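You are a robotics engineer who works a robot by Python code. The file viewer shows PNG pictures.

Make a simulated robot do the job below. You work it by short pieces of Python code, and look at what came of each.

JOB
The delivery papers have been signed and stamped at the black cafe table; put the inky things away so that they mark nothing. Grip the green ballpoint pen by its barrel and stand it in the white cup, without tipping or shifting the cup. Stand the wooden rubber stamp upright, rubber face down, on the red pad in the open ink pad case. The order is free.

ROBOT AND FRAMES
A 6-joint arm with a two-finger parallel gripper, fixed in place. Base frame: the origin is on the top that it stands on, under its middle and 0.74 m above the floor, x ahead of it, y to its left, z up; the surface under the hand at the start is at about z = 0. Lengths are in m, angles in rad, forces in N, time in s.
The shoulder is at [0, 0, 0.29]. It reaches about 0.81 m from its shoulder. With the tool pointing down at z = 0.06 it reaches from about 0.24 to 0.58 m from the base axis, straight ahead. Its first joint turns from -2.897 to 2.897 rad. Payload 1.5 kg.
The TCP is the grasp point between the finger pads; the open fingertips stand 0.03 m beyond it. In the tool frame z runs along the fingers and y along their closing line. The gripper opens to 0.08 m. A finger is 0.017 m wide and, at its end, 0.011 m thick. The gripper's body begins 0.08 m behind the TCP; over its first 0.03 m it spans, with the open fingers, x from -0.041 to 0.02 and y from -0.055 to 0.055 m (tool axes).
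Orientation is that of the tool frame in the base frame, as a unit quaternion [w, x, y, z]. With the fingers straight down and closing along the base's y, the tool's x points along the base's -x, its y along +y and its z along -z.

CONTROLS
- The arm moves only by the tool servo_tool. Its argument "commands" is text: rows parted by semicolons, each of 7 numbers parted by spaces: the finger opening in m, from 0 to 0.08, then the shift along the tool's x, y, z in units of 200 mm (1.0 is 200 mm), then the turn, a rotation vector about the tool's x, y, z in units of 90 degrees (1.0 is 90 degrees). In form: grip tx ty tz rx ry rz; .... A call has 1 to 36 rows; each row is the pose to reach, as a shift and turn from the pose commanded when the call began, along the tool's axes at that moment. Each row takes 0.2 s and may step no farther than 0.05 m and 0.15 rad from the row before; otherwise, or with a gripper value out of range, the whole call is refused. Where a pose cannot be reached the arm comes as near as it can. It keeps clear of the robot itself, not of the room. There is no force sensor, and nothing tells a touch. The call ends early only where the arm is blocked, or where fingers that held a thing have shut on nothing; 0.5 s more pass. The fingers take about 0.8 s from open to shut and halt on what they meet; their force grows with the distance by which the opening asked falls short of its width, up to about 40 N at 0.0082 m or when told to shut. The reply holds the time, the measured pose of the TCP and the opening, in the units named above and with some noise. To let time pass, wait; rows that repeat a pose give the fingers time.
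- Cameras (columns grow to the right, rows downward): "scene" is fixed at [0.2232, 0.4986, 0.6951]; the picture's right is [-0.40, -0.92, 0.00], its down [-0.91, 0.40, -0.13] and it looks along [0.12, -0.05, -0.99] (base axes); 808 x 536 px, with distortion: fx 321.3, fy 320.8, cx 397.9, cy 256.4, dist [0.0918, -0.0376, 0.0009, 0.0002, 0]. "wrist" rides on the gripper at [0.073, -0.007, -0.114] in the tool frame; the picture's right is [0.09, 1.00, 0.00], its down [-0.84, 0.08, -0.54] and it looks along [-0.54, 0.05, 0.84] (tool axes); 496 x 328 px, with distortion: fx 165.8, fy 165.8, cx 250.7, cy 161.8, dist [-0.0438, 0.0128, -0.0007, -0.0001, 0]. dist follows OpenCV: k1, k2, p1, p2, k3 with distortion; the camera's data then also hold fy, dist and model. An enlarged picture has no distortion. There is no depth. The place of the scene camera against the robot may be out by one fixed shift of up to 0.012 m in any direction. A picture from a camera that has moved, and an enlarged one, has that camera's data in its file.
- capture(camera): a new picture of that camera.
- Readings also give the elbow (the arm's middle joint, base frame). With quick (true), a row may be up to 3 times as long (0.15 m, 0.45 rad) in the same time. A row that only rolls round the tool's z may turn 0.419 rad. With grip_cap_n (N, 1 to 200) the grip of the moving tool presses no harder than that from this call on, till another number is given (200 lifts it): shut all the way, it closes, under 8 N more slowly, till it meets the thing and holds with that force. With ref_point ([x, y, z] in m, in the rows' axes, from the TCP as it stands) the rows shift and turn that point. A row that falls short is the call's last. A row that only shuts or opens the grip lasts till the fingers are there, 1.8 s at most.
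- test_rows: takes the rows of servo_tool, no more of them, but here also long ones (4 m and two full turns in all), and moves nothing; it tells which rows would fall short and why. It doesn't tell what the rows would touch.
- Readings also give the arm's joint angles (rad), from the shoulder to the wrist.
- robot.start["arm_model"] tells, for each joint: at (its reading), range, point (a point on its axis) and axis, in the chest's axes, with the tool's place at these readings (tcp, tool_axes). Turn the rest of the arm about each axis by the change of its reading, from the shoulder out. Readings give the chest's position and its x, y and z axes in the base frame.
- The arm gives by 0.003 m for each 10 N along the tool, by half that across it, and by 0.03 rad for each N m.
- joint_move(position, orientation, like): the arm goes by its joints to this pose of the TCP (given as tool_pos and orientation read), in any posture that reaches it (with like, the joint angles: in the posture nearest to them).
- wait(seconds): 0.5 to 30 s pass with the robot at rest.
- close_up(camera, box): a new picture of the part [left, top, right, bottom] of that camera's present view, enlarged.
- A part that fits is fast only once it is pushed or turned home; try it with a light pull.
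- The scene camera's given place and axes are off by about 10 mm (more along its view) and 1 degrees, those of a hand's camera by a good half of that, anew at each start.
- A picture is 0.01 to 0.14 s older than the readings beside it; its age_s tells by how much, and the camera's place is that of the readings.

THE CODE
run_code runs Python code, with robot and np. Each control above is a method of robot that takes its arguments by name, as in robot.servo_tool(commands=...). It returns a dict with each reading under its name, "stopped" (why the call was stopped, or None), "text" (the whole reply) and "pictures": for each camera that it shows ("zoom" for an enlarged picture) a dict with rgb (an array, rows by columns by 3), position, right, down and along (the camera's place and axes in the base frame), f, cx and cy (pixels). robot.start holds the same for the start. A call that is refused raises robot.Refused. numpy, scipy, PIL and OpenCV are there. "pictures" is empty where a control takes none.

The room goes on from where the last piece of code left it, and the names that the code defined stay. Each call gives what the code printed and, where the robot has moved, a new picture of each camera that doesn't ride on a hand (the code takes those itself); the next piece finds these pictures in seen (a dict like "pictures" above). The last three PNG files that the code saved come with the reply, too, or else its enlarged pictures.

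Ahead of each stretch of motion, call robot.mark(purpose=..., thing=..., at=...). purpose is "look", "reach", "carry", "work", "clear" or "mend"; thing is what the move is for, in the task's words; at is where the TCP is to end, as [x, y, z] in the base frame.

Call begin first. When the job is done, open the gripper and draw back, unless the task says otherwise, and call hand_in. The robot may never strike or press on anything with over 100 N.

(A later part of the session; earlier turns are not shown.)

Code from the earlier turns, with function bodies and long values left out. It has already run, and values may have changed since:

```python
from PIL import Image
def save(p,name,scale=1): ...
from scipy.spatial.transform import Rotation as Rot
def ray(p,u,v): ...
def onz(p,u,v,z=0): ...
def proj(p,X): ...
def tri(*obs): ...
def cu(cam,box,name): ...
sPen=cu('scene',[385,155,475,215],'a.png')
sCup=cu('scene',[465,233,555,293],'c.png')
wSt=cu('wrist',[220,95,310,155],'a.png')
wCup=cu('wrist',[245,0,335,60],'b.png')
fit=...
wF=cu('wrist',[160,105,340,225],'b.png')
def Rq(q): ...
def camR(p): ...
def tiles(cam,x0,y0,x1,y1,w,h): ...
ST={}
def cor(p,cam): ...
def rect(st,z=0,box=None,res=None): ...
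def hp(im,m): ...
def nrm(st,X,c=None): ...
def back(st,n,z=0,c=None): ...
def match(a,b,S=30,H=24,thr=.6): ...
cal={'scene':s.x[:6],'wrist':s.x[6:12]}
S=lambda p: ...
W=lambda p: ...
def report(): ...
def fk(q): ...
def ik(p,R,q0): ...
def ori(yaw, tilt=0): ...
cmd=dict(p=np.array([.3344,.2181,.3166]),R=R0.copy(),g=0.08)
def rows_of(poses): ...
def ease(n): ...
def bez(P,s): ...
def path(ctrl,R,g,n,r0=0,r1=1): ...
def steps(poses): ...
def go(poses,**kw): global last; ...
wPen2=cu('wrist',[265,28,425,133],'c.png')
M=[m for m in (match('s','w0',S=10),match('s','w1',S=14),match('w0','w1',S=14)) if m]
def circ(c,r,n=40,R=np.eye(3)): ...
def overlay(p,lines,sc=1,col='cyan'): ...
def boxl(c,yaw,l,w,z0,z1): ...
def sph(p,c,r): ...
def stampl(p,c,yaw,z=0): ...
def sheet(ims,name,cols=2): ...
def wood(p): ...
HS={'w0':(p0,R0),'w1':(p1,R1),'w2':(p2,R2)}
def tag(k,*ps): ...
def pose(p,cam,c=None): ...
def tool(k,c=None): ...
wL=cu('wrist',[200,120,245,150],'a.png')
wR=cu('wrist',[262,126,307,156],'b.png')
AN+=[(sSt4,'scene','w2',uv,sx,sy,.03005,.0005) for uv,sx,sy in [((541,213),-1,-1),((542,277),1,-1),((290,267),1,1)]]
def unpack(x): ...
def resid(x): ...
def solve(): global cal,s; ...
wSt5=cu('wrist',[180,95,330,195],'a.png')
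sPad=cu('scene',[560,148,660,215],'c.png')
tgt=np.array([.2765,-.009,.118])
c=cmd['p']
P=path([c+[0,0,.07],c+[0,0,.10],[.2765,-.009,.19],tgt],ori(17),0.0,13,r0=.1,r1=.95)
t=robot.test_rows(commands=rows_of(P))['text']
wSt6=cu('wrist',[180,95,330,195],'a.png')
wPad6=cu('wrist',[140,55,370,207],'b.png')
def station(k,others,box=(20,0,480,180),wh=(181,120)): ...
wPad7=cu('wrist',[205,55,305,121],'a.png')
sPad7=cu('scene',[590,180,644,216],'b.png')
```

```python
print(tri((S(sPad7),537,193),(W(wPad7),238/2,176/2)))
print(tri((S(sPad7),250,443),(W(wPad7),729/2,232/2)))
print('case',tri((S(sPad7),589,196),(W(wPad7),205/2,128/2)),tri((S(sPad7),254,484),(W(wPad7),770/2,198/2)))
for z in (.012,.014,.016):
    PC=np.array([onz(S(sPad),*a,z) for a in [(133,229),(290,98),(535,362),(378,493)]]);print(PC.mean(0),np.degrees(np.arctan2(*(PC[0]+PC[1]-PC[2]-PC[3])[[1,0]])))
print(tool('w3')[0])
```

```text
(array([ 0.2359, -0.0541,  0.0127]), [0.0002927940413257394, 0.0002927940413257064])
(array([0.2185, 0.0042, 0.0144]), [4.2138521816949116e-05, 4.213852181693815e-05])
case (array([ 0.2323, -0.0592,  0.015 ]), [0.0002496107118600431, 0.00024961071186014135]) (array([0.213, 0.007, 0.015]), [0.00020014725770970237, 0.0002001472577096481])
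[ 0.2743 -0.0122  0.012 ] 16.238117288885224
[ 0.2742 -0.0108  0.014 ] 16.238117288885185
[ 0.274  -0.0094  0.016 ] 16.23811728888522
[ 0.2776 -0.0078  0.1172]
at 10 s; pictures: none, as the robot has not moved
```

```python
tgt=np.array([.2757,-.0115,.0843])
P=path([[.2757,-.0115,.105],tgt],ori(17),0.0,5)
robot.mark(purpose='carry',thing='wooden rubber stamp',at=tgt.tolist())
go(P)
wSt8=cu('wrist',[180,95,330,195],'a.png')
sPad8=cu('scene',[560,148,660,215],'b.png')
def knobrow(p):
    a=np.asarray(p['rgb']).astype(float)[:,225:240].mean(1);m=(a[:,0]-a[:,2]>35)&(a[:,1]>a[:,2]+15);i=np.nonzero(m)[0];return i.min(),i.max()
print(knobrow(wSt5),knobrow(wSt6),knobrow(wSt8))
```

```text
max step (np.float64(0.010019770219643918), 5.429836636656675e-17) 5
clock: 11.0
tool_pos: [0.2768, -0.0106, 0.085]
orientation: [0.0, -0.148, 0.989, 0.0]
gripper_width: 0.0302
joint angles: [0.038, 0.386, 0.0, 2.36, -0.115, 0.457, -0.454]
elbow: [0.1422, -0.0037, 0.5535]
joints allow a turn about the tool's z of: [3.491, -2.443]
chest position: [-0.0001, -0.0, 0.2904]
chest axes: [[1.0, 0.0, 0.0], [0.0, 1.0, 0.0], [0.0, 0.0, 1.0]]
stopped None err [0.0011 0.0009 0.0007] [-0.      0.      0.0004]
(np.int64(17), np.int64(240)) (np.int64(17), np.int64(240)) (np.int64(17), np.int64(240))
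at 11 s; pictures: scene, a.png, b.png
```

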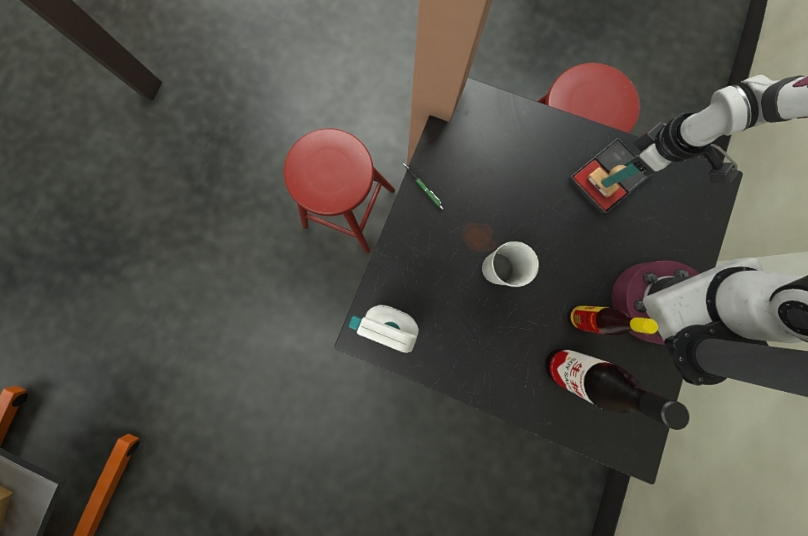

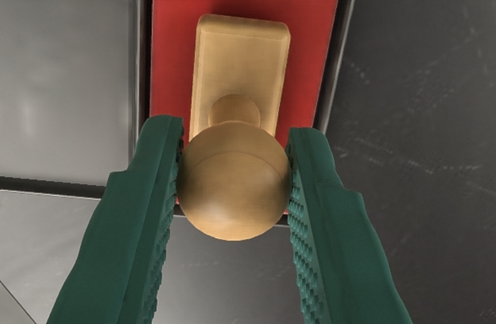

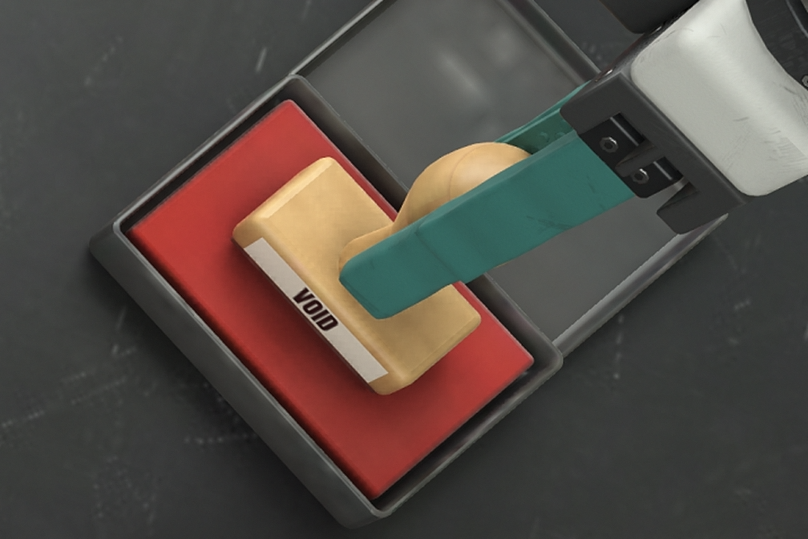

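```python
pb=tri((S(sPen),521,483),(W(wPen2),185,22),(W(wSt),390.5,68))[0];pr=tri((S(sPen),371,309),(W(wPen2),235,160))[0];pt=tri((S(sPen),165,71),(W(wPen2),288,302))[0]
d=pt-pb;Lp=np.linalg.norm(d);d/=Lp;print(pb,pr,pt,Lp,np.degrees(np.arctan2(d[1],d[0])))
for n,uv in dict(ring=(371,309),clipend=(410,316),cliproot=(503,430),gripend=(288,213),barrelend=(497,456)).items(): print(n,(pt-onz(S(sPen),*uv,.006))@d)
print('diam',np.linalg.norm(onz(S(sPen),354,322,.006)-onz(S(sPen),386,294,.006)))
print('clip',tri((S(sPen),410,316),(W(wPen2),220,149),(W(wSt),388,172)))
for z in (0,.004,.008,.012):
    print(z,fit(np.array([onz(S(sCup),*uv,z)[:2] for uv in [(285,187),(330,192),(375,215),(410,255),(430,310),(420,365),(390,410),(360,432)]])),fit(np.array([onz(W(wCup),*uv,z)[:2] for uv in [(135,55),(150,22),(172,2),(262,8),(285,45),(294,90),(285,140),(260,183)]])))
for z in (.105,.108,.11):
    print(z,fit(np.array([onz(S(sCup),*uv,z)[:2] for uv in [(248,270),(440,76),(656,280),(470,478),(300,140),(600,140),(600,420),(300,410)]])),fit(np.array([onz(W(wCup),*uv,z)[:2] for uv in [(116,42),(132,125),(180,193),(252,218),(330,187),(395,110),(424,10)]])))
def fingerpts(g):
    o=[]
    for s_ in np.arange(0,.11,.002):
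        w=.0087+.04*s_;t=.011+.11*s_
        for x in(-w,0,w):
            for y in(g/2,g/2+t):
                o+= [[x,y,.03-s_],[x,-y,.03-s_]]
    for x in(-.041,.02):
        for y in np.linspace(-.055,.055,12):
            for z in(-.08,-.095,-.11): o.append([x,y,z])
    return np.array(o)
def cupclear(Pw,cc):
    r=np.hypot(Pw[:,0]-cc[0],Pw[:,1]-cc[1]);Q=np.c_[r,Pw[:,2]];a=np.array([.034,0]);b=np.array([.042,.109])
    t=np.clip((Q-a)@(b-a)/((b-a)@(b-a)),0,1);return (np.linalg.norm(Q-a-t[:,None]*(b-a),axis=1)-.001).min()
for a in(25,30):
  for L in(.078,.085,.105):
    for lam in(15,20,25,30):
        best=[]
        for off in np.arange(-.01,.027,.002):
            R=ori(0,a-(90-lam));u=np.array([-np.sin(np.radians(lam)),0,np.cos(np.radians(lam))]);tip=np.array([off,0,.007])
            ft=tip+L*u;c1=cupclear(ft-.03*R[:,2]+fingerpts(.02)@R.T,(0,0));c2=cupclear(tip+np.linspace(.02,.128,50)[:,None]*u,(0,0))-.0055
            best.append((round(min(c1,c2+.003),4),round(off,3),round(c1,4),round(c2,4)))
        print(a,L,lam,*map(float,max(best)))
```

```text
[0.3642 0.3246 0.0051] [0.421  0.3411 0.0051] [0.4993 0.3642 0.0057] 0.1407397467518493 16.336763236974075
ring 0.0823997140893592
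clipend 0.09012812587421921
cliproot 0.1278680729659723
gripend 0.04953077704109351
barrelend 0.132038263012453
diam 0.011037446302782373
clip (array([0.4139, 0.3337, 0.009 ]), [0.0001422411339006327, 0.0002847887187306561, 0.0002877089835563507])
0 (array([0.1928, 0.2676]), np.float64(0.032238300258434105)) (array([0.1932, 0.2687]), np.float64(0.03346223827288781))
0.004 (array([0.193 , 0.2689]), np.float64(0.032059304162542)) (array([0.1939, 0.2682]), np.float64(0.03315262086249118))
0.008 (array([0.1932, 0.2702]), np.float64(0.03188030806665016)) (array([0.1945, 0.2677]), np.float64(0.03284300345209331))
0.012 (array([0.1934, 0.2714]), np.float64(0.03170131197076166)) (array([0.1952, 0.2672]), np.float64(0.03253338604169566))
0.105 (array([0.1923, 0.2674]), np.float64(0.043478552458671604)) (array([0.1917, 0.2692]), np.float64(0.04346767415203977))
0.108 (array([0.1925, 0.2685]), np.float64(0.0432666083062317)) (array([0.1924, 0.2686]), np.float64(0.043069258968162084))
0.11 (array([0.1926, 0.2692]), np.float64(0.043125312204604055)) (array([0.1929, 0.2683]), np.float64(0.04280364884557715))
25 0.078 15 0.003 -0.004 0.003 0.0038
25 0.078 20 0.0041 0.006 0.0041 0.0037
25 0.078 25 0.0045 0.016 0.0045 0.003
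25 0.078 30 0.0043 0.026 0.0043 0.0014
25 0.085 15 0.0057 0.002 0.0057 0.0096
25 0.085 20 0.007 0.01 0.007 0.0075
25 0.085 25 0.0076 0.02 0.0076 0.0066
25 0.085 30 0.0044 0.026 0.0076 0.0014
25 0.105 15 0.0151 0.016 0.0151 0.0185
25 0.105 20 0.0136 0.024 0.0136 0.0122
25 0.105 25 0.0082 0.026 0.0082 0.0117
25 0.105 30 0.0009 0.026 0.0009 0.0014
30 0.078 15 0.0051 0.0 0.0051 0.0077
30 0.078 20 0.0064 0.008 0.0064 0.0056
30 0.078 25 0.0071 0.018 0.0071 0.0048
30 0.078 30 0.0044 0.026 0.0078 0.0014
30 0.085 15 0.008 0.004 0.008 0.0115
30 0.085 20 0.0088 0.014 0.0088 0.0112
30 0.085 25 0.0097 0.022 0.0097 0.0084
30 0.085 30 0.0044 0.026 0.0073 0.0014
30 0.105 15 0.0159 0.018 0.0159 0.0165
30 0.105 20 0.0132 0.026 0.0144 0.0102
30 0.105 25 0.0078 0.026 0.0078 0.0117
30 0.105 30 0.0005 0.026 0.0005 0.0014
at 11 s; pictures: none, as the robot has not moved
```

```python
c=cmd['p'].copy()
P=[(c,cmd['R'],.055)]+path([c+[0,0,.045],c+[.003,.004,.07]],cmd['R'],.055,4)
robot.mark(purpose='clear',thing='wooden rubber stamp',at=P[-1][0].tolist())
go(P)
sPad9=cu('scene',[560,148,660,215],'a.png')
yawp=16.3;Rp=ori(yawp,30)
gp=pt-.076*d;ft=np.array([gp[0],gp[1],.045]);tgt=ft-.03*Rp[:,2]
c=cmd['p'].copy()
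P=path([c+[.06,.07,.025],tgt+[0,-.03,.10],tgt],Rp,.04,14,r0=.05,r1=.9)
for p,R,_ in P:
    cam=p+R@[.1,-.007,-.125];print(p+.03*R[:,2],cam,round(cupclear(cam[None],(.1925,.2685)),3))
t=robot.test_rows(commands=rows_of(P))['text'];print(t,steps(P))
```

```text
max step (np.float64(0.024157031501306665), 0) 5
clock: 12.9
tool_pos: [0.278, -0.0075, 0.1545]
orientation: [0.001, -0.148, 0.989, -0.001]
gripper_width: 0.0548
joint angles: [0.028, 0.173, 0.0, 2.302, -0.202, 0.773, -0.527]
elbow: [0.079, -0.0031, 0.5768]
joints allow a turn about the tool's z of: [3.491, -2.443]
chest position: [-0.0001, -0.0, 0.2904]
chest axes: [[1.0, 0.0, 0.0], [0.0, 1.0, 0.0], [0.0, 0.0, 1.0]]
stopped None err [-0.0007  0.      0.0002] [-0.0017 -0.0023  0.0004]
[ 0.2823 -0.0031  0.1258] [ 0.1888 -0.039   0.2808] 0.315
[0.2919 0.0101 0.1291] [ 0.1978 -0.0259  0.2838] 0.306
[0.3059 0.0321 0.1328] [ 0.2062 -0.0056  0.2834] 0.29
[0.3222 0.0614 0.1355] [0.2153 0.0217 0.2807] 0.267
[0.3393 0.0964 0.1365] [0.2247 0.0545 0.275 ] 0.24
[0.3566 0.1353 0.1354] [0.2338 0.0912 0.266 ] 0.209
[0.3733 0.1761 0.1317] [0.2425 0.1298 0.2534] 0.178
[0.3888 0.2169 0.1249] [0.2506 0.1687 0.2372] 0.147
[0.4024 0.2555 0.1146] [0.2576 0.2055 0.2176] 0.118
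[0.4135 0.2895 0.1007] [0.2632 0.2381 0.1948] 0.092
[0.4215 0.3162 0.0836] [0.2669 0.2637 0.1697] 0.068
[0.4253 0.3332 0.0652] [0.2697 0.2804 0.1494] 0.053
[0.4263 0.3409 0.0506] [0.2707 0.2881 0.1348] 0.045
[0.4264 0.3428 0.045 ] [0.2708 0.2901 0.1292] 0.043
every row is in reach (np.float64(0.04319328759874083), 0.06556829965171551)
at 13 s; pictures: scene, a.png
```

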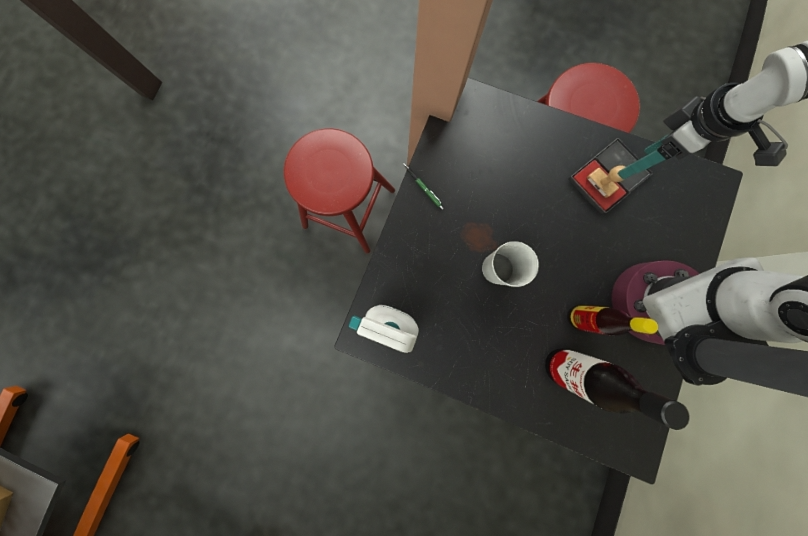

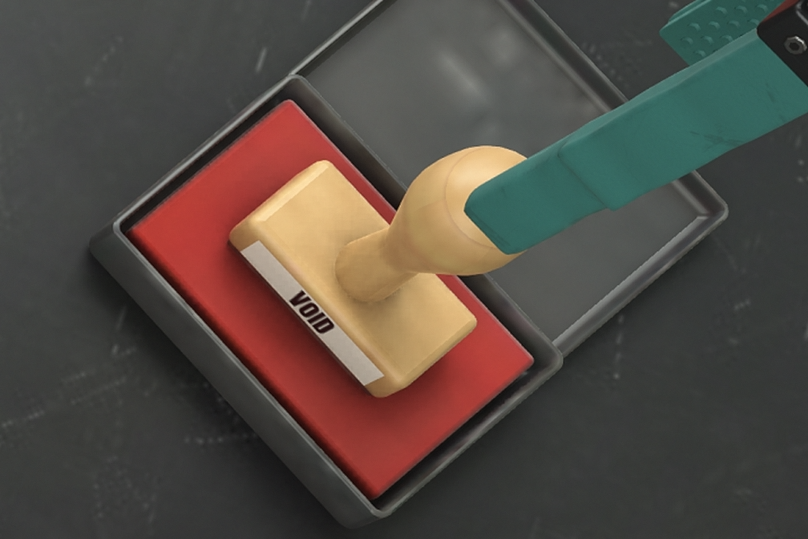

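```python
q=np.array(last['joint angles'])
for p,R,_ in P+[(tgt-[0,0,.02],Rp,0),(tgt-[0,0,.04],Rp,0)]:
    q,e=ik(p,R,q);print(q.round(2),round(e,4))
robot.mark(purpose='reach',thing='green ballpoint pen',at=(tgt-[0,0,.039]).tolist())
go(P)
w4=robot.capture(camera='wrist')['pictures']['wrist'];save(w4,'a.png',2)
wPen4=cu('wrist',[170,45,340,157],'b.png')
sPen4=cu('scene',[385,155,475,215],'c.png')
```

```text
[ 0.01  0.18 -0.    2.28 -0.2   0.79 -0.51] 0.0
[-0.03  0.2  -0.    2.25 -0.21  0.81 -0.48] 0.0
[-0.1   0.2  -0.    2.22 -0.19  0.79 -0.41] 0.0
[-0.18  0.22 -0.    2.19 -0.18  0.75 -0.32] 0.0
[-0.28  0.25 -0.    2.15 -0.18  0.69 -0.2 ] 0.0
[-0.37  0.29 -0.    2.1  -0.2   0.63 -0.05] 0.0
[-0.47  0.35 -0.    2.04 -0.25  0.55  0.13] 0.0
[-0.56  0.42 -0.    1.98 -0.35  0.49  0.34] 0.0
[-0.64  0.51 -0.    1.9  -0.49  0.43  0.58] 0.0
[-0.7   0.6  -0.    1.84 -0.68  0.39  0.84] 0.0
[-0.75  0.68 -0.    1.78 -0.9   0.36  1.11] 0.0
[-0.78  0.76 -0.    1.72 -0.99  0.35  1.22] 0.0
[-0.79  0.81 -0.    1.69 -1.03  0.35  1.28] 0.0
[-0.79  0.82 -0.    1.68 -1.05  0.35  1.3 ] 0.0
[-0.79  0.87 -0.    1.67 -1.17  0.32  1.44] 0.0
[-0.79  0.93 -0.    1.66 -1.29  0.3   1.57] 0.0
max step (np.float64(0.04319328759874083), 0.06556829965171551) 14
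clock: 16.1
tool_pos: [0.4124, 0.3401, 0.071]
orientation: [0.255, -0.138, 0.956, 0.036]
gripper_width: 0.04
joint angles: [-0.791, 0.827, 0.0, 1.669, -1.035, 0.351, 1.283]
elbow: [0.1679, 0.171, 0.4717]
joints allow a turn about the tool's z of: [1.745, -4.363]
chest position: [-0.0001, -0.0, 0.2904]
chest axes: [[1.0, 0.0, 0.0], [0.0, 1.0, 0.0], [0.0, 0.0, 1.0]]
stopped None err [0.0004 0.0015 0.    ] [-0.0022  0.002   0.0018]
at 16 s; pictures: scene, a.png, b.png, c.png
```

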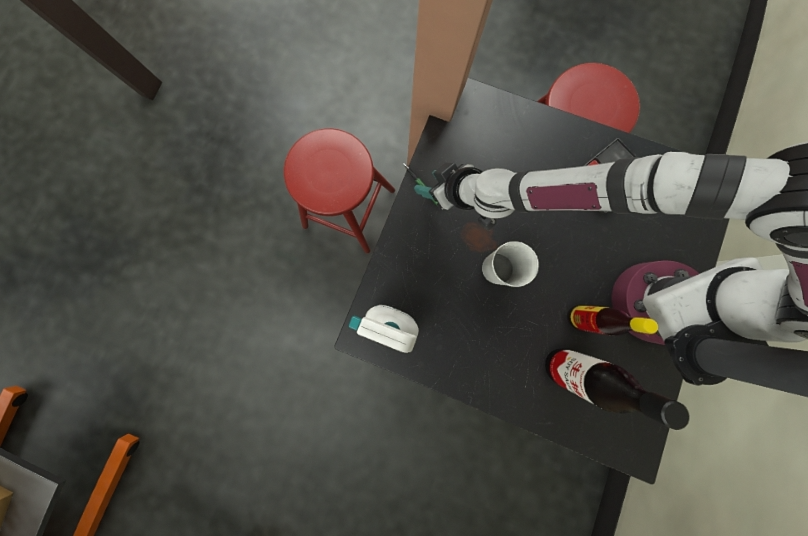

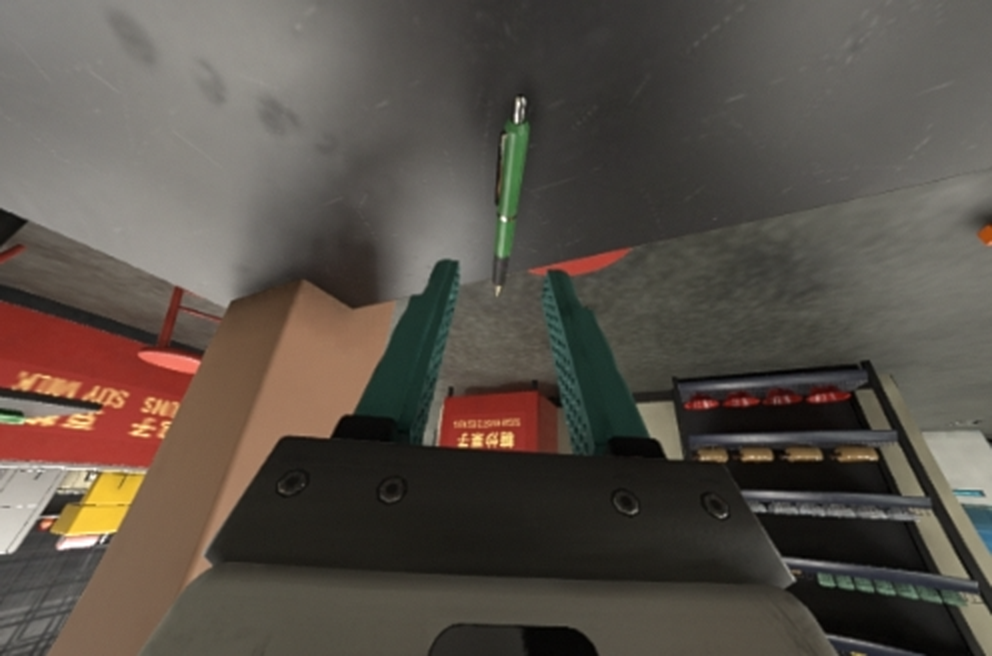

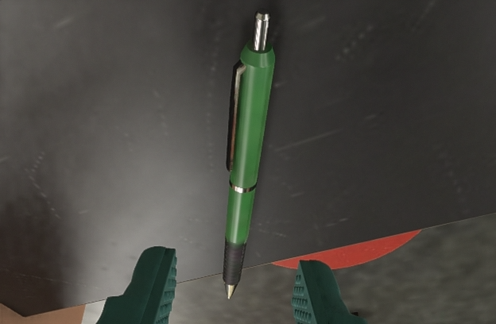

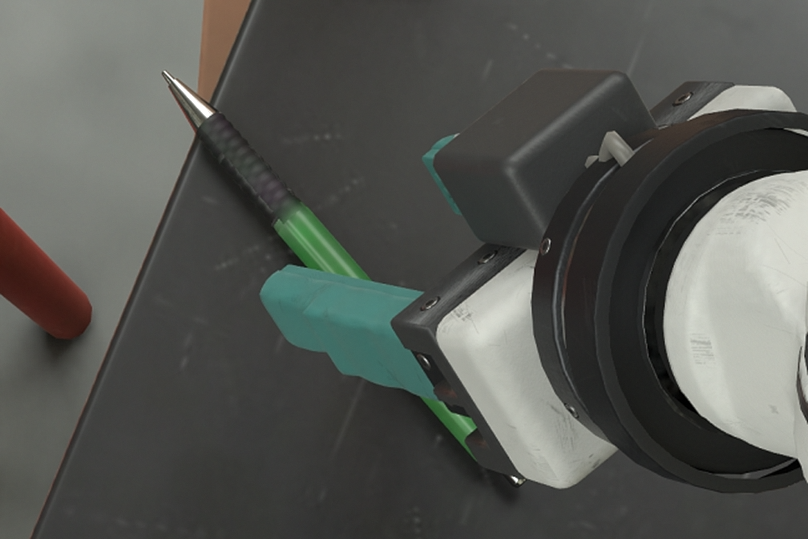

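```python
station('w4',['s','w0','w1'],box=(40,0,480,140),wh=(136,90));tag('w4',w4,wPen4)
im,m=rect(ST['w4'],box=(.28,.58,.1,.5));Image.fromarray(np.clip(im*1.4,0,255).astype(np.uint8)).save('a.png')
wF4=cu('wrist',[212,112,290,164],'b.png');tag('w4',wF4)
tp,tR=tool('w4')
def fl(g): return [[tp+tR@[x,sy*(g/2+.0007),z] for x,z in[(.0083,0),(.0083,.03),(-.0083,.03),(-.0083,0)]] for sy in(-1,1)]
overlay(W(wF4),fl(.04),2).save('b.png');overlay(S(sPen4),fl(.04)).save('c.png')
for a,b in [((521,483),(262,16)),((371,309),(243,184)),((165,71),(228,299))]:
    X=tri((S(sPen),*a),(W(wPen4),*b));print(X,tR.T@(X[0]-tp))
print('tip centre',tp+tR@[0,0,.03],'low corner',tp+tR@[.0083,0,.03])
```

```text
s w4 70 matches
w0 w4 63 matches
w1 w4 23 matches
scene [ 0.0006 -0.0067 -0.0247 -0.0085  0.0001 -0.0071] [0.001  0.001  0.0021 0.0005 0.0006 0.0027]
wrist [-0.0001  0.0026 -0.0002  0.0006 -0.0038 -0.0022] [0.0003 0.0006 0.001  0.0015 0.0021 0.0024]
misc [-0.0007  0.0005  0.0007 -0.0009] [0.001  0.0002 0.0002 0.0011]
w0 [ 0.0001 -0.0003  0.0001 -0.0005  0.0012 -0.0014] [0.0004 0.0005 0.0006 0.0014 0.0015 0.0015]
w1 [ 0.     -0.0004 -0.0004  0.0009  0.      0.0008] [0.0004 0.0004 0.0004 0.0015 0.0015 0.0015]
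w2 [ 0.0002 -0.0003 -0.0006  0.0003 -0.0006 -0.0019] [0.0004 0.0005 0.0005 0.0015 0.0016 0.0015]
w3 [ 0.0003  0.0014  0.0003  0.001  -0.0009 -0.0008] [0.0006 0.0009 0.0004 0.0015 0.0016 0.0015]
w4 [-0.001   0.0004  0.0017 -0.0013 -0.0008  0.0017] [0.0007 0.0006 0.0005 0.0018 0.0018 0.0016]
0.11096163651434787 [-2.2  1.1 -2.2  3.8 -2.2  1.5 -1.8  3.4  0.4 -1.4  0.4 -1.5  0.5 -1.5
 -0.2 -3.   2.2 -4.2  1.4 -2.9 -0.9 -4.5 -0.6 -4.4 -0.6 -4.1 -0.7 -0.1
 -1.1  0.  -0.4  0.2]
(array([0.3647, 0.3244, 0.0058]), [0.0004187826080794528, 0.00041878260807934776]) [ 0.0762 -0.002   0.0334]
(array([0.4208, 0.3411, 0.0064]), [0.00012109889777616897, 0.00012109889777620322]) [ 0.0251 -0.002   0.062 ]
(array([0.4998, 0.3638, 0.0055]), [0.00013758956242015434, 0.00013758956242023107]) [-0.0458 -0.0026  0.1037]
tip centre [0.4258 0.3447 0.0466] low corner [0.4189 0.3427 0.0425]
at 16 s; pictures: a.png, b.png, c.png
```

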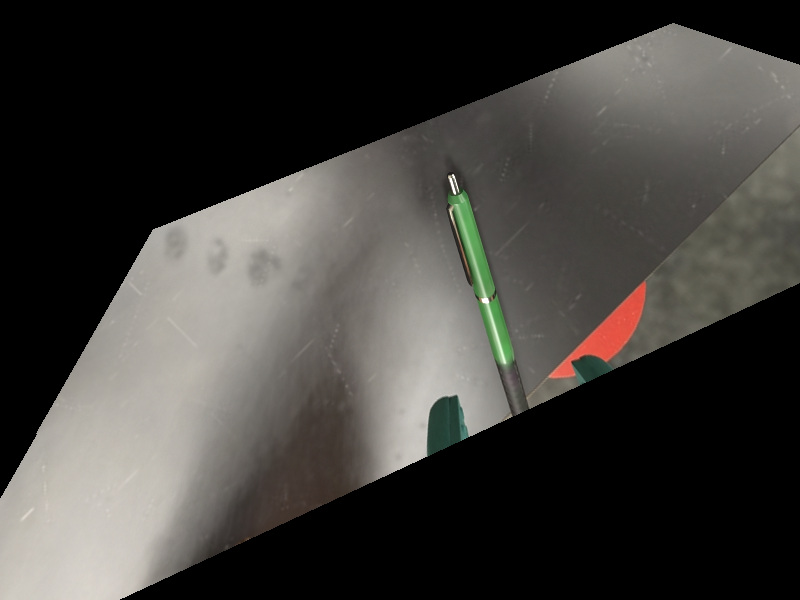

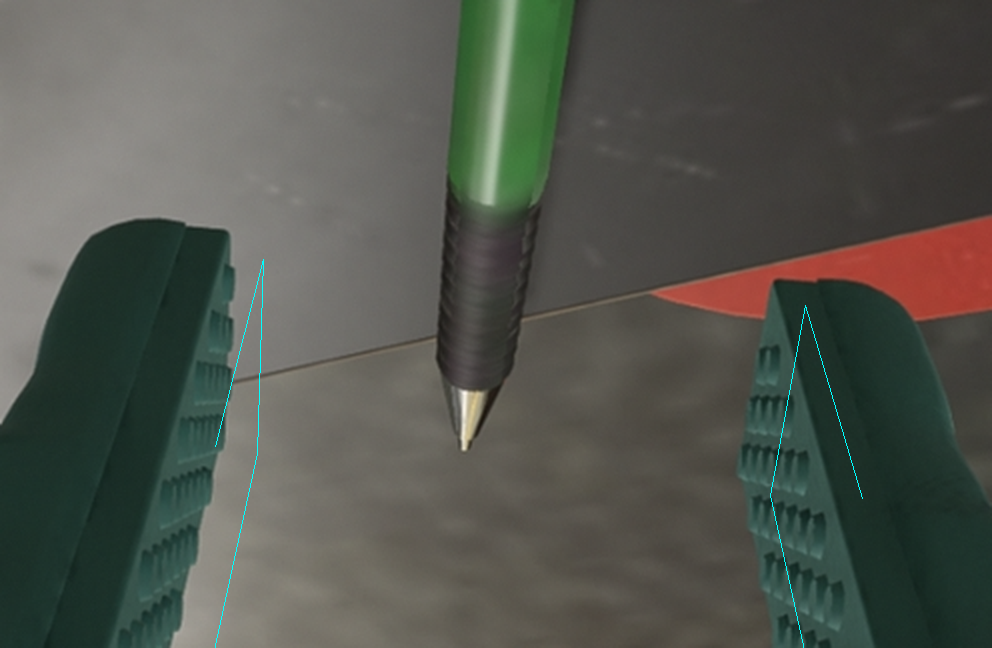

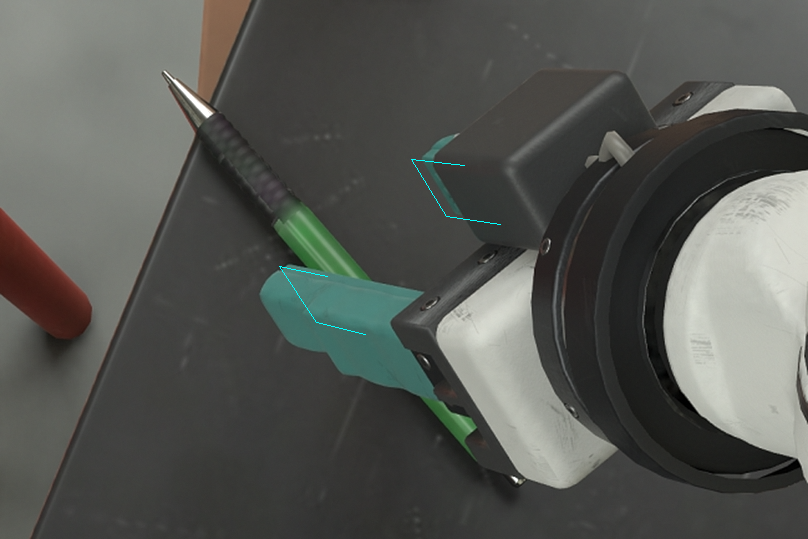

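```python
mts=[];mRs=[]
for k in HS:
    p=ST[k]['tiles'][0];t=HS[k][1].T@(p['position']-HS[k][0]);R=HS[k][1].T@camR(p);mts.append(t);mRs.append(R);print(k,t,Rot.from_matrix(R).as_rotvec())
print([p['position'] for p in (w4,wPen4,ST['w4']['tiles'][0],ST['w4']['tiles'][-1],wF4)])
print([p['age_s'] for p in (w4,wPen4,ST['w4']['tiles'][0],ST['w4']['tiles'][-1],wF4)])
def nn(p,u,v): return np.array([(u-p['cx'])/p['f'],(v-p['cy'])/p['f']])
print('w0',nn(wF,137,65),nn(wF,367,85),(nn(wF,137,65)+nn(wF,367,85))/2)
print('w2',nn(wL,212,102),nn(wR,237,100),(nn(wL,212,102)+nn(wR,237,100))/2)
print('w4',nn(wF4,114,114.5),nn(wF4,387,139),(nn(wF4,114,114.5)+nn(wF4,387,139))/2)
```

```text
w0 [ 0.0715 -0.0054 -0.1138] [-0.464  -0.4226  1.4338]
w1 [ 0.0737 -0.006  -0.1162] [-0.4648 -0.4227  1.4368]
w2 [ 0.0713 -0.0064 -0.1164] [-0.4653 -0.4216  1.4327]
w3 [ 0.0739 -0.0064 -0.1152] [-0.4633 -0.4216  1.4347]
w4 [ 0.0727 -0.0081 -0.1137] [-0.4613 -0.4236  1.438 ]
[array([0.2999, 0.2986, 0.1334]), array([0.2999, 0.2986, 0.1334]), array([0.2999, 0.2986, 0.1334]), array([0.2999, 0.2986, 0.1334]), array([0.2999, 0.2986, 0.1334])]
[0.064, 0.064, 0.064, 0.064, 0.064]
w0 [-0.256  -0.2001] [ 0.2664 -0.1547] [ 0.0052 -0.1774]
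w2 [-0.1914 -0.1963] [ 0.1987 -0.161 ] [ 0.0037 -0.1786]
w4 [-0.1285 -0.1907] [ 0.1371 -0.1669] [ 0.0043 -0.1788]
at 16 s; pictures: none, as the robot has not moved
```

```python
mt=np.array([.0727,-.0067,-.1144]);mR=Rot.from_matrix(np.array(mRs)).mean().as_matrix()
def toolof(p):
    R=camR(p)@mR.T;return np.array(p['position'])-R@mt,R
for k in HS: HS[k]=toolof(ST[k]['tiles'][0]);print(k,HS[k][0])
AN=[a for a in AN]+[(wF4,'wrist','w4',(114,114.5),1,-1,.02,.0003),(wF4,'wrist','w4',(387,139),1,1,.02,.0003),(sPen4,'scene','w4',(421,159),-1,-1,.02,.0005),(sPen4,'scene','w4',(456,214),1,-1,.02,.0005)]
def station(k,others,box=(20,0,480,180),wh=(181,120)):
    ST[k]=dict(cam='wrist',tiles=tiles('wrist',*box,*wh));tag(k,*ST[k]['tiles']);HS[k]=toolof(ST[k]['tiles'][0])
    for o in others:
        m=match(o,k,S=14)
        if m: M.append(m)
    solve()
solve()
tp,tR=tool('w4')
sheet([overlay(W(wF4),fl(.04),1.63),overlay(S(sPen4),fl(.04))],'a.png')
for a,b in [((521,483),(262,16)),((371,309),(243,184)),((165,71),(228,299))]:
    X=tri((S(sPen),*a),(W(wPen4),*b));print(X,tR.T@(X[0]-tp))
print('tip centre',tp+tR@[0,0,.03],'low corner',tp+tR@[.0083,0,.03],'cmd',cmd['p'],tp)
```

```text
w0 [0.3353 0.2191 0.3161]
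w1 [0.4251 0.2112 0.1359]
w2 [0.4355 0.1605 0.0714]
w3 [ 0.2759 -0.0093  0.1173]
w4 [0.4132 0.3384 0.0703]
scene [-0.0005 -0.0077 -0.0253 -0.0084  0.0003 -0.0078] [0.0009 0.0008 0.0016 0.0005 0.0006 0.0022]
wrist [ 0.0004  0.0043  0.0001  0.0006 -0.0032 -0.003 ] [0.0003 0.0005 0.0008 0.0015 0.0019 0.0019]
misc [-0.0003  0.0004  0.0007 -0.0003] [0.0008 0.0001 0.0001 0.0008]
w0 [-0.     -0.0007  0.0002 -0.0007  0.0013 -0.0017] [0.0004 0.0004 0.0005 0.0014 0.0015 0.0015]
w1 [-0.0001  0.     -0.0005  0.0007  0.0003  0.0005] [0.0004 0.0004 0.0004 0.0014 0.0015 0.0015]
w2 [ 0.0001  0.0002 -0.0007  0.0001 -0.0005 -0.0021] [0.0004 0.0004 0.0004 0.0014 0.0016 0.0015]
w3 [ 0.0005  0.0004  0.0003  0.0008 -0.0009 -0.0011] [0.0006 0.0006 0.0004 0.0015 0.0016 0.0015]
w4 [-0.0004 -0.      0.0008 -0.0011 -0.0005  0.0014] [0.0005 0.0005 0.0004 0.0016 0.0018 0.0016]
0.10931549029521981 [-0.1 -0.6 -0.1  1.6 -1.6 -0.4 -1.1  1.  -0.6  0.  -0.4 -0.3  0.8 -0.4
  0.3 -2.1 -0.3 -1.3 -1.3 -0.4 -0.4 -0.2 -0.2 -0.3 -0.1 -0.4 -0.  -0.6
 -0.3 -0.7  0.4 -0.3  0.8  0.1 -0.2 -0.1  0.4  0.3  0.1  0.8]
(array([0.3661, 0.3249, 0.0062]), [0.0004222693181950985, 0.0004222693181952597]) [0.0744 0.0003 0.0321]
(array([0.4223, 0.3416, 0.0068]), [0.0001232330756432894, 0.00012323307564335214]) [0.0233 0.0006 0.0607]
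(array([0.5014, 0.3644, 0.0059]), [0.00013704559246327776, 0.00013704559246317306]) [-0.0476  0.0003  0.1024]
tip centre [0.4272 0.3425 0.045 ] low corner [0.4203 0.3405 0.0409] cmd [0.412  0.3386 0.071 ] [0.4129 0.3384 0.0711]
at 16 s; pictures: a.png
```

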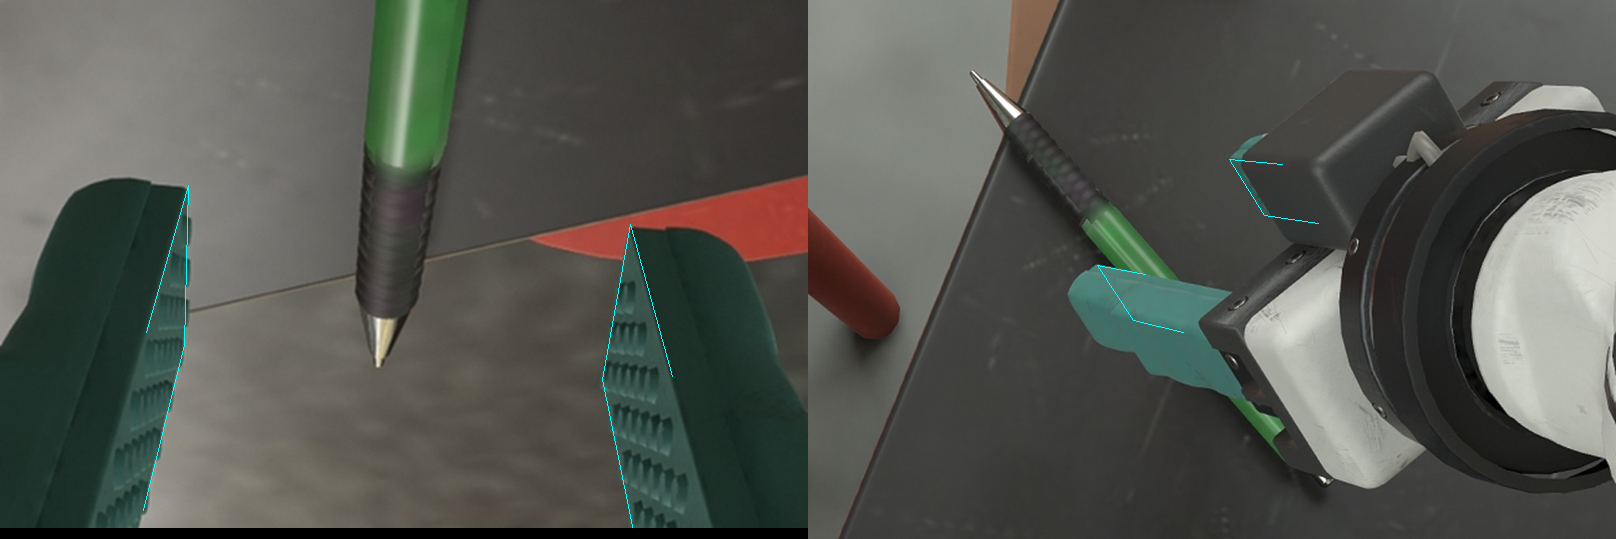

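```python
tgt=cmd['p']+np.array([.0006,.0006,-.0395])
P=path([tgt],Rp,.03,5)
robot.mark(purpose='reach',thing='green ballpoint pen',at=tgt.tolist())
go(P)
wF5=cu('wrist',[202,100,302,166],'b.png');sPen5=cu('scene',[385,155,475,215],'c.png');wPen5=cu('wrist',[170,55,340,167],'a.png')
HS['w5']=toolof(wF5);cal['w5']=cal['w4'].copy();tag('w5',wF5,wPen5)
tp,tR=tool('w5')
sheet([overlay(W(wF5),fl(.03),1.63),overlay(S(sPen5),fl(.03))],'b.png')
print('tip centre',tp+tR@[0,0,.03],'low corner',tp+tR@[.0083,0,.03],HS['w5'][0]-cmd['p'])
for X in ([0.3661, 0.3249, 0.0062],[0.4223, 0.3416, 0.0062],[0.5014, 0.3644, 0.0059]): print(tR.T@(X-tp))
```

```text
max step (np.float64(0.0116946974103651), 1.0812304966148058e-16) 5
clock: 17.7
tool_pos: [0.4145, 0.3392, 0.0307]
orientation: [0.255, -0.137, 0.957, 0.036]
gripper_width: 0.0295
joint angles: [-0.789, 0.929, 0.0, 1.644, -1.251, 0.305, 1.529]
elbow: [0.1825, 0.1851, 0.4456]
joints allow a turn about the tool's z of: [1.396, -4.538]
chest position: [-0.0001, -0.0, 0.2904]
chest axes: [[1.0, 0.0, 0.0], [0.0, 1.0, 0.0], [0.0, 0.0, 1.0]]
stopped None err [ 0.0019 -0.     -0.0008] [-0.0017  0.0025 -0.0004]
tip centre [0.4275 0.3432 0.0061] low corner [0.4206 0.3412 0.0019] [ 0.001  -0.     -0.0002]
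[ 0.0556 -0.0003 -0.0019]
[ 0.0047 -0.0001  0.0272]
[-0.0667 -0.0005  0.0682]
at 18 s; pictures: scene, c.png, a.png, b.png
```

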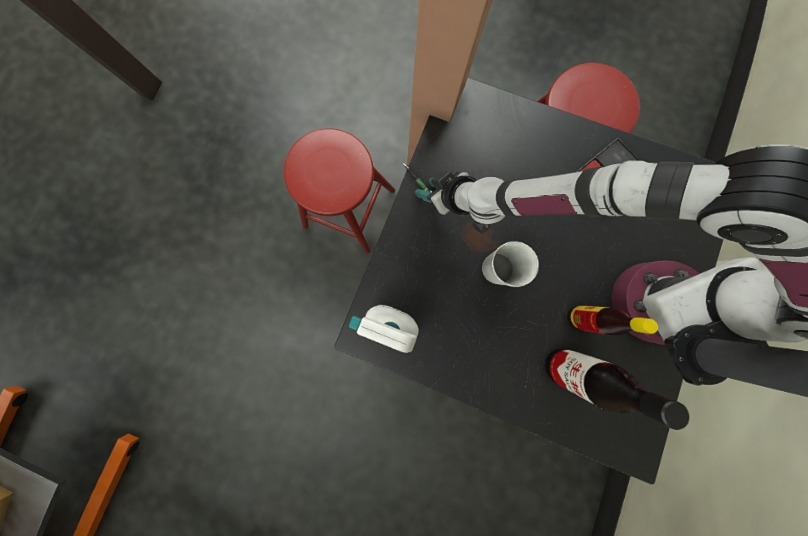

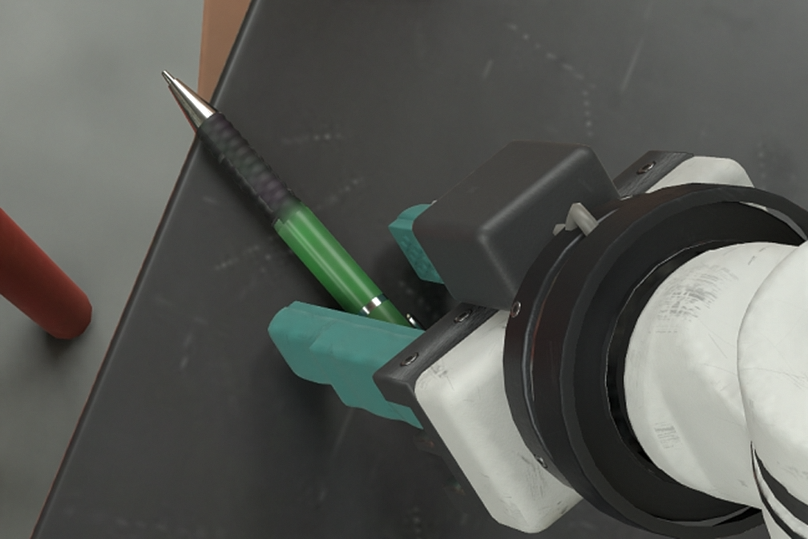

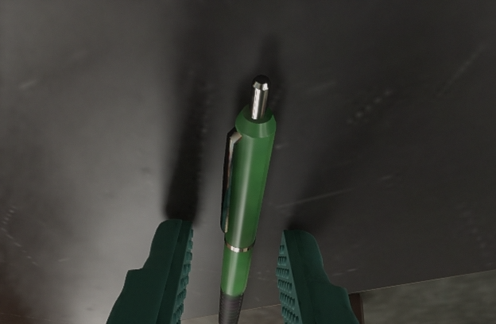

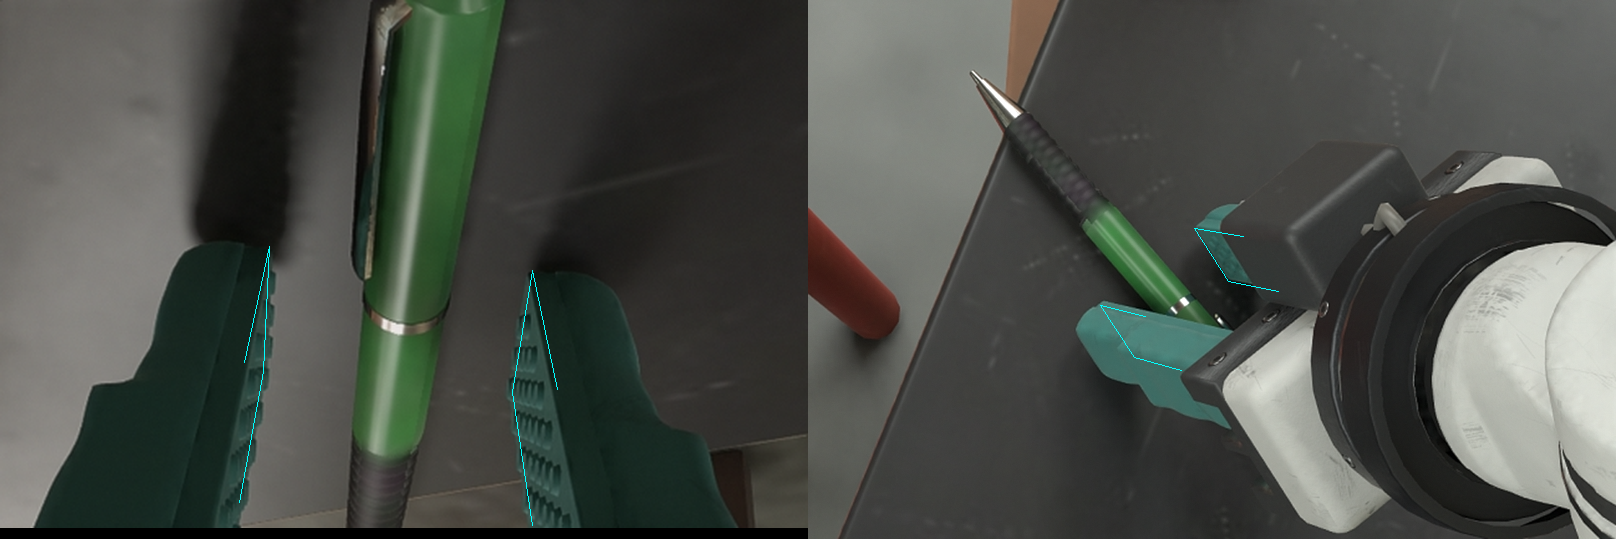

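```python
tgt=cmd['p']+np.array([0,0,-.0008])
robot.mark(purpose='reach',thing='green ballpoint pen',at=tgt.tolist())
go([(tgt,Rp,0.0)],grip_cap_n=16)
wF6=cu('wrist',[202,100,302,166],'b.png');sPen6=cu('scene',[385,155,475,215],'c.png');wPen6=cu('wrist',[160,70,340,190],'a.png')
print(toolof(wF6)[0]-cmd['p'])
for z in (.106,.108,.11):
    print(z,fit(np.array([onz(S(sCup),*uv,z)[:2] for uv in [(248,270),(440,76),(656,280),(470,478),(300,140),(600,140),(600,420),(300,410)]])),fit(np.array([onz(W(wCup),*uv,z)[:2] for uv in [(116,42),(132,125),(180,193),(252,218),(330,187),(395,110),(424,10)]])))
```

```text
max step (np.float64(0.0007999999999999986), 9.268538240834302e-18) 1
clock: 19.3
tool_pos: [0.4136, 0.3379, 0.0303]
orientation: [0.255, -0.137, 0.957, 0.036]
gripper_width: 0.0091
joint angles: [-0.787, 0.929, 0.0, 1.648, -1.26, 0.304, 1.539]
elbow: [0.1825, 0.1851, 0.4456]
joints allow a turn about the tool's z of: [1.396, -4.538]
chest position: [-0.0001, -0.0, 0.2904]
chest axes: [[1.0, 0.0, 0.0], [0.0, 1.0, 0.0], [0.0, 0.0, 1.0]]
stopped None err [ 0.001  -0.0013 -0.0004] [-0.0017  0.0025 -0.0004]
[ 0.0011 -0.0018 -0.0006]
0.106 (array([0.1942, 0.2682]), np.float64(0.043469668571421025)) (array([0.1938, 0.2697]), np.float64(0.04343202910161565))
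0.108 (array([0.1943, 0.2689]), np.float64(0.043328351761692745)) (array([0.1942, 0.2693]), np.float64(0.043166424040098114))
0.11 (array([0.1945, 0.2696]), np.float64(0.04318703495196477)) (array([0.1946, 0.269 ]), np.float64(0.04290081897858124))
at 19 s; pictures: scene, b.png, c.png, a.png
```

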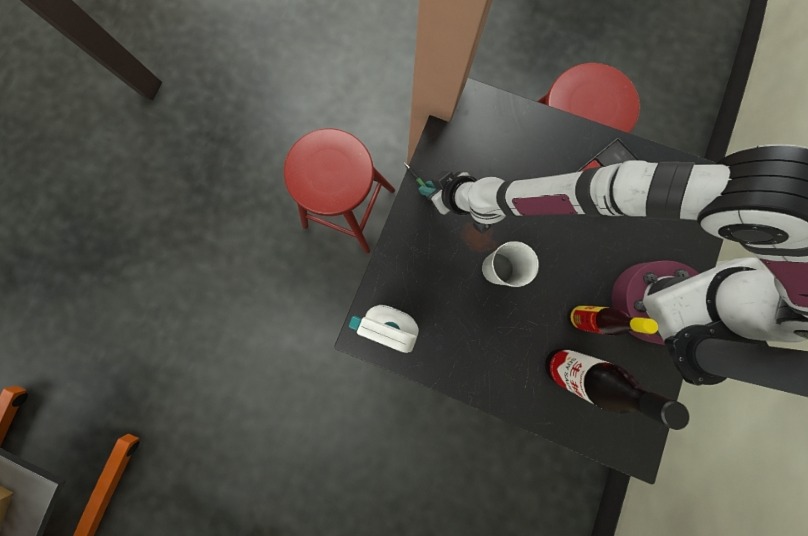

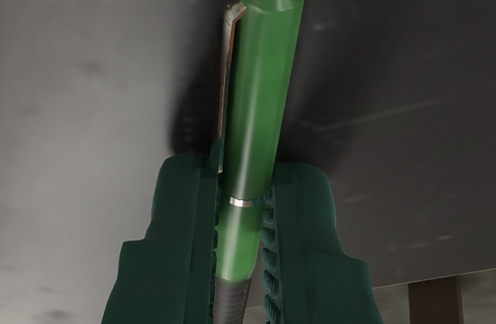

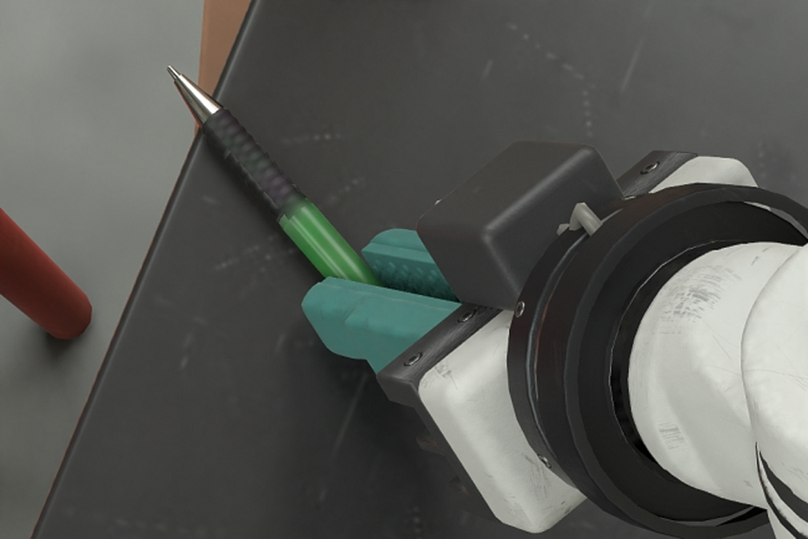

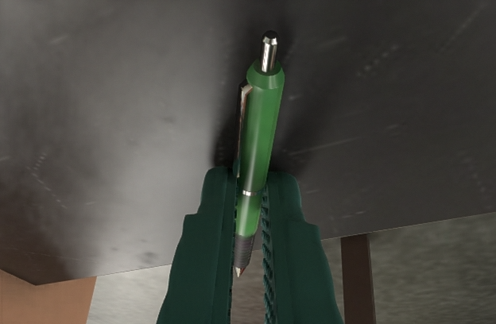

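```python
cc=np.array([.1944,.2692,0]);dh=np.array([np.cos(np.radians(yawp)),np.sin(np.radians(yawp)),0])
penT=np.array([-.0665,0,.0677]);penB=np.array([.0556,0,-.0024])
def ftpath(ctrl,R,g,n,r0,r1):
    P=[cmd['p']+.03*cmd['R'][:,2]]+list(ctrl);ss=np.linspace(0,1,200);B=np.array([bez(P,s) for s in ss]);L=np.r_[0,np.cumsum(np.linalg.norm(np.diff(B,axis=0),axis=1))]
    rv=Rot.from_matrix(cmd['R'].T@R).as_rotvec();out=[]
    for e in ease(n):
        k=np.clip((e-r0)/(r1-r0),0,1);k=.5*k+.5*k*k*(3-2*k);Rk=cmd['R']@Rot.from_rotvec(rv*k).as_matrix()
        out.append((bez(P,np.interp(e*L[-1],L,ss))-.03*Rk[:,2],Rk,g))
    return out
Rc_=ori(yawp,-40)
tipPre=cc+.016*dh+[0,0,.132];tcpPre=tipPre-Rc_@penT;ftPre=tcpPre+.03*Rc_[:,2]
f0=cmd['p']+.03*cmd['R'][:,2]
P=ftpath([f0+[0,0,.15],f0+[-.02,-.006,.24],ftPre+.03*dh+[0,0,.06],ftPre],Rc_,0.0,19,.08,.98)
q=np.array(last['joint angles'])
for p,R,_ in P:
    q,e=ik(p,R,q);pen=p+np.linspace(penT,penB,30)@R.T;cam=p+R@[.1,-.007,-.125]
    print(pen[0],round(cupclear(pen,cc),3),round(cupclear(cam[None],cc),3),q.round(2),fk(q)[2][5].round(2))
print(robot.test_rows(commands=rows_of(P))['text'],steps(P))
```

```text
[0.5003 0.3649 0.0087] 0.144 0.038 [-0.79  0.92 -0.    1.65 -1.26  0.31  1.54] [0.3  0.31 0.23]
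[0.5003 0.3649 0.0183] 0.143 0.037 [-0.79  0.89 -0.    1.66 -1.2   0.31  1.48] [0.3  0.31 0.24]
[0.5    0.3648 0.0334] 0.142 0.037 [-0.79  0.86 -0.    1.67 -1.12  0.33  1.38] [0.3  0.31 0.25]
[0.4991 0.3645 0.0513] 0.139 0.05 [-0.79  0.81 -0.    1.65 -0.89  0.38  1.12] [0.31 0.31 0.28]
[0.4969 0.3638 0.0711] 0.135 0.076 [-0.77  0.76 -0.    1.61 -0.64  0.49  0.8 ] [0.32 0.31 0.31]
[0.492  0.3623 0.0923] 0.13 0.111 [-0.76  0.72 -0.    1.53 -0.48  0.67  0.54] [0.33 0.32 0.34]
[0.4828 0.3594 0.1137] 0.129 0.152 [-0.75  0.7  -0.    1.42 -0.41  0.91  0.33] [0.35 0.32 0.38]
[0.4671 0.3545 0.1338] 0.134 0.194 [-0.73  0.7   0.    1.3  -0.4   1.18  0.16] [0.36 0.32 0.41]
[0.444  0.3472 0.1506] 0.143 0.233 [-0.72  0.71  0.    1.17 -0.44  1.46  0.02] [0.37 0.33 0.44]
[0.4143 0.3378 0.1626] 0.153 0.265 [-0.71  0.73  0.    1.07 -0.49  1.73 -0.11] [0.38 0.33 0.46]
[0.3803 0.3271 0.1695] 0.148 0.288 [-0.71  0.74  0.    1.02 -0.54  1.95 -0.22] [0.38 0.33 0.47]
[0.3449 0.316  0.1719] 0.128 0.302 [-0.71  0.73  0.    1.03 -0.58  2.11 -0.3 ] [0.38 0.33 0.47]
[0.3105 0.3051 0.1709] 0.1 0.308 [-0.71  0.72  0.    1.08 -0.59  2.2  -0.36] [0.38 0.33 0.46]
[0.2792 0.2953 0.1669] 0.073 0.308 [-0.71  0.69  0.    1.17 -0.57  2.24 -0.38] [0.37 0.32 0.45]
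[0.2524 0.2869 0.1604] 0.054 0.304 [-0.72  0.67  0.    1.26 -0.54  2.23 -0.38] [0.36 0.32 0.44]
[0.2316 0.2804 0.1519] 0.042 0.297 [-0.73  0.65  0.    1.34 -0.5   2.19 -0.36] [0.35 0.32 0.42]
[0.2178 0.2761 0.1425] 0.037 0.288 [-0.73  0.65  0.    1.39 -0.46  2.15 -0.34] [0.35 0.31 0.41]
[0.2114 0.2742 0.1349] 0.035 0.281 [-0.74  0.65  0.    1.43 -0.43  2.11 -0.32] [0.34 0.31 0.4 ]
[0.2098 0.2737 0.132 ] 0.034 0.278 [-0.74  0.65  0.    1.44 -0.42  2.09 -0.31] [0.34 0.31 0.4 ]
every row is in reach (np.float64(0.031006380238874275), 0.13327549100299313)
at 19 s; pictures: scene
```

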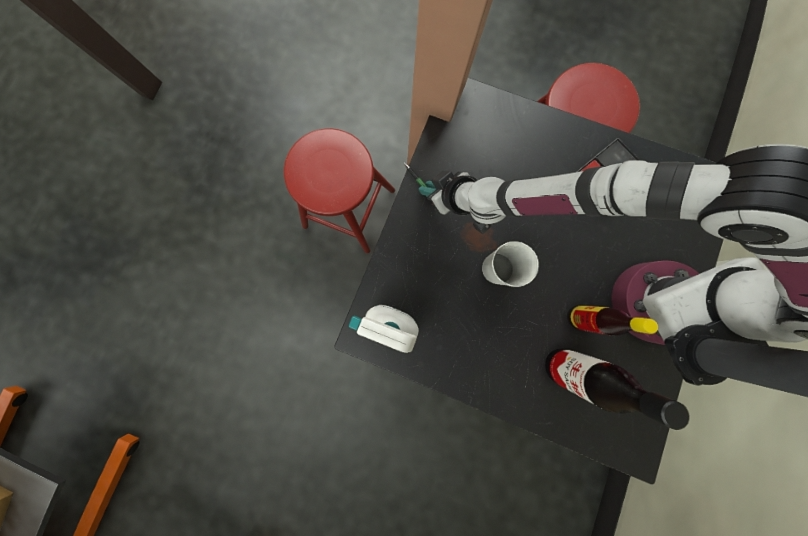

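```python
robot.mark(purpose='carry',thing='green ballpoint pen',at=(cc+.008*dh+[0,0,.007]-Rc_@penT).tolist())
go(P)
wPen7=cu('wrist',[160,70,340,190],'a.png');wCup7=cu('wrist',[160,110,340,230],'b.png');sCup7=cu('scene',[465,215,600,305],'c.png')
print(toolof(wPen7)[0]-cmd['p'])
```

```text
max step (np.float64(0.031006380238874275), 0.13327549100299313) 19
clock: 23.6
tool_pos: [0.2034, 0.2718, 0.2244]
orientation: [-0.338, -0.133, 0.93, -0.048]
gripper_width: 0.0091
joint angles: [-0.74, 0.648, 0.0, 1.445, -0.417, 2.08, -0.312]
elbow: [0.1502, 0.1363, 0.5109]
joints allow a turn about the tool's z of: [3.316, -2.618]
chest position: [-0.0001, -0.0, 0.2904]
chest axes: [[1.0, 0.0, 0.0], [0.0, 1.0, 0.0], [0.0, 0.0, 1.0]]
stopped None err [ 0.0008  0.0002 -0.0022] [ 0.0009 -0.0008 -0.0006]
[ 0.0002  0.0001 -0.0011]
at 24 s; pictures: scene, a.png, b.png, c.png
```

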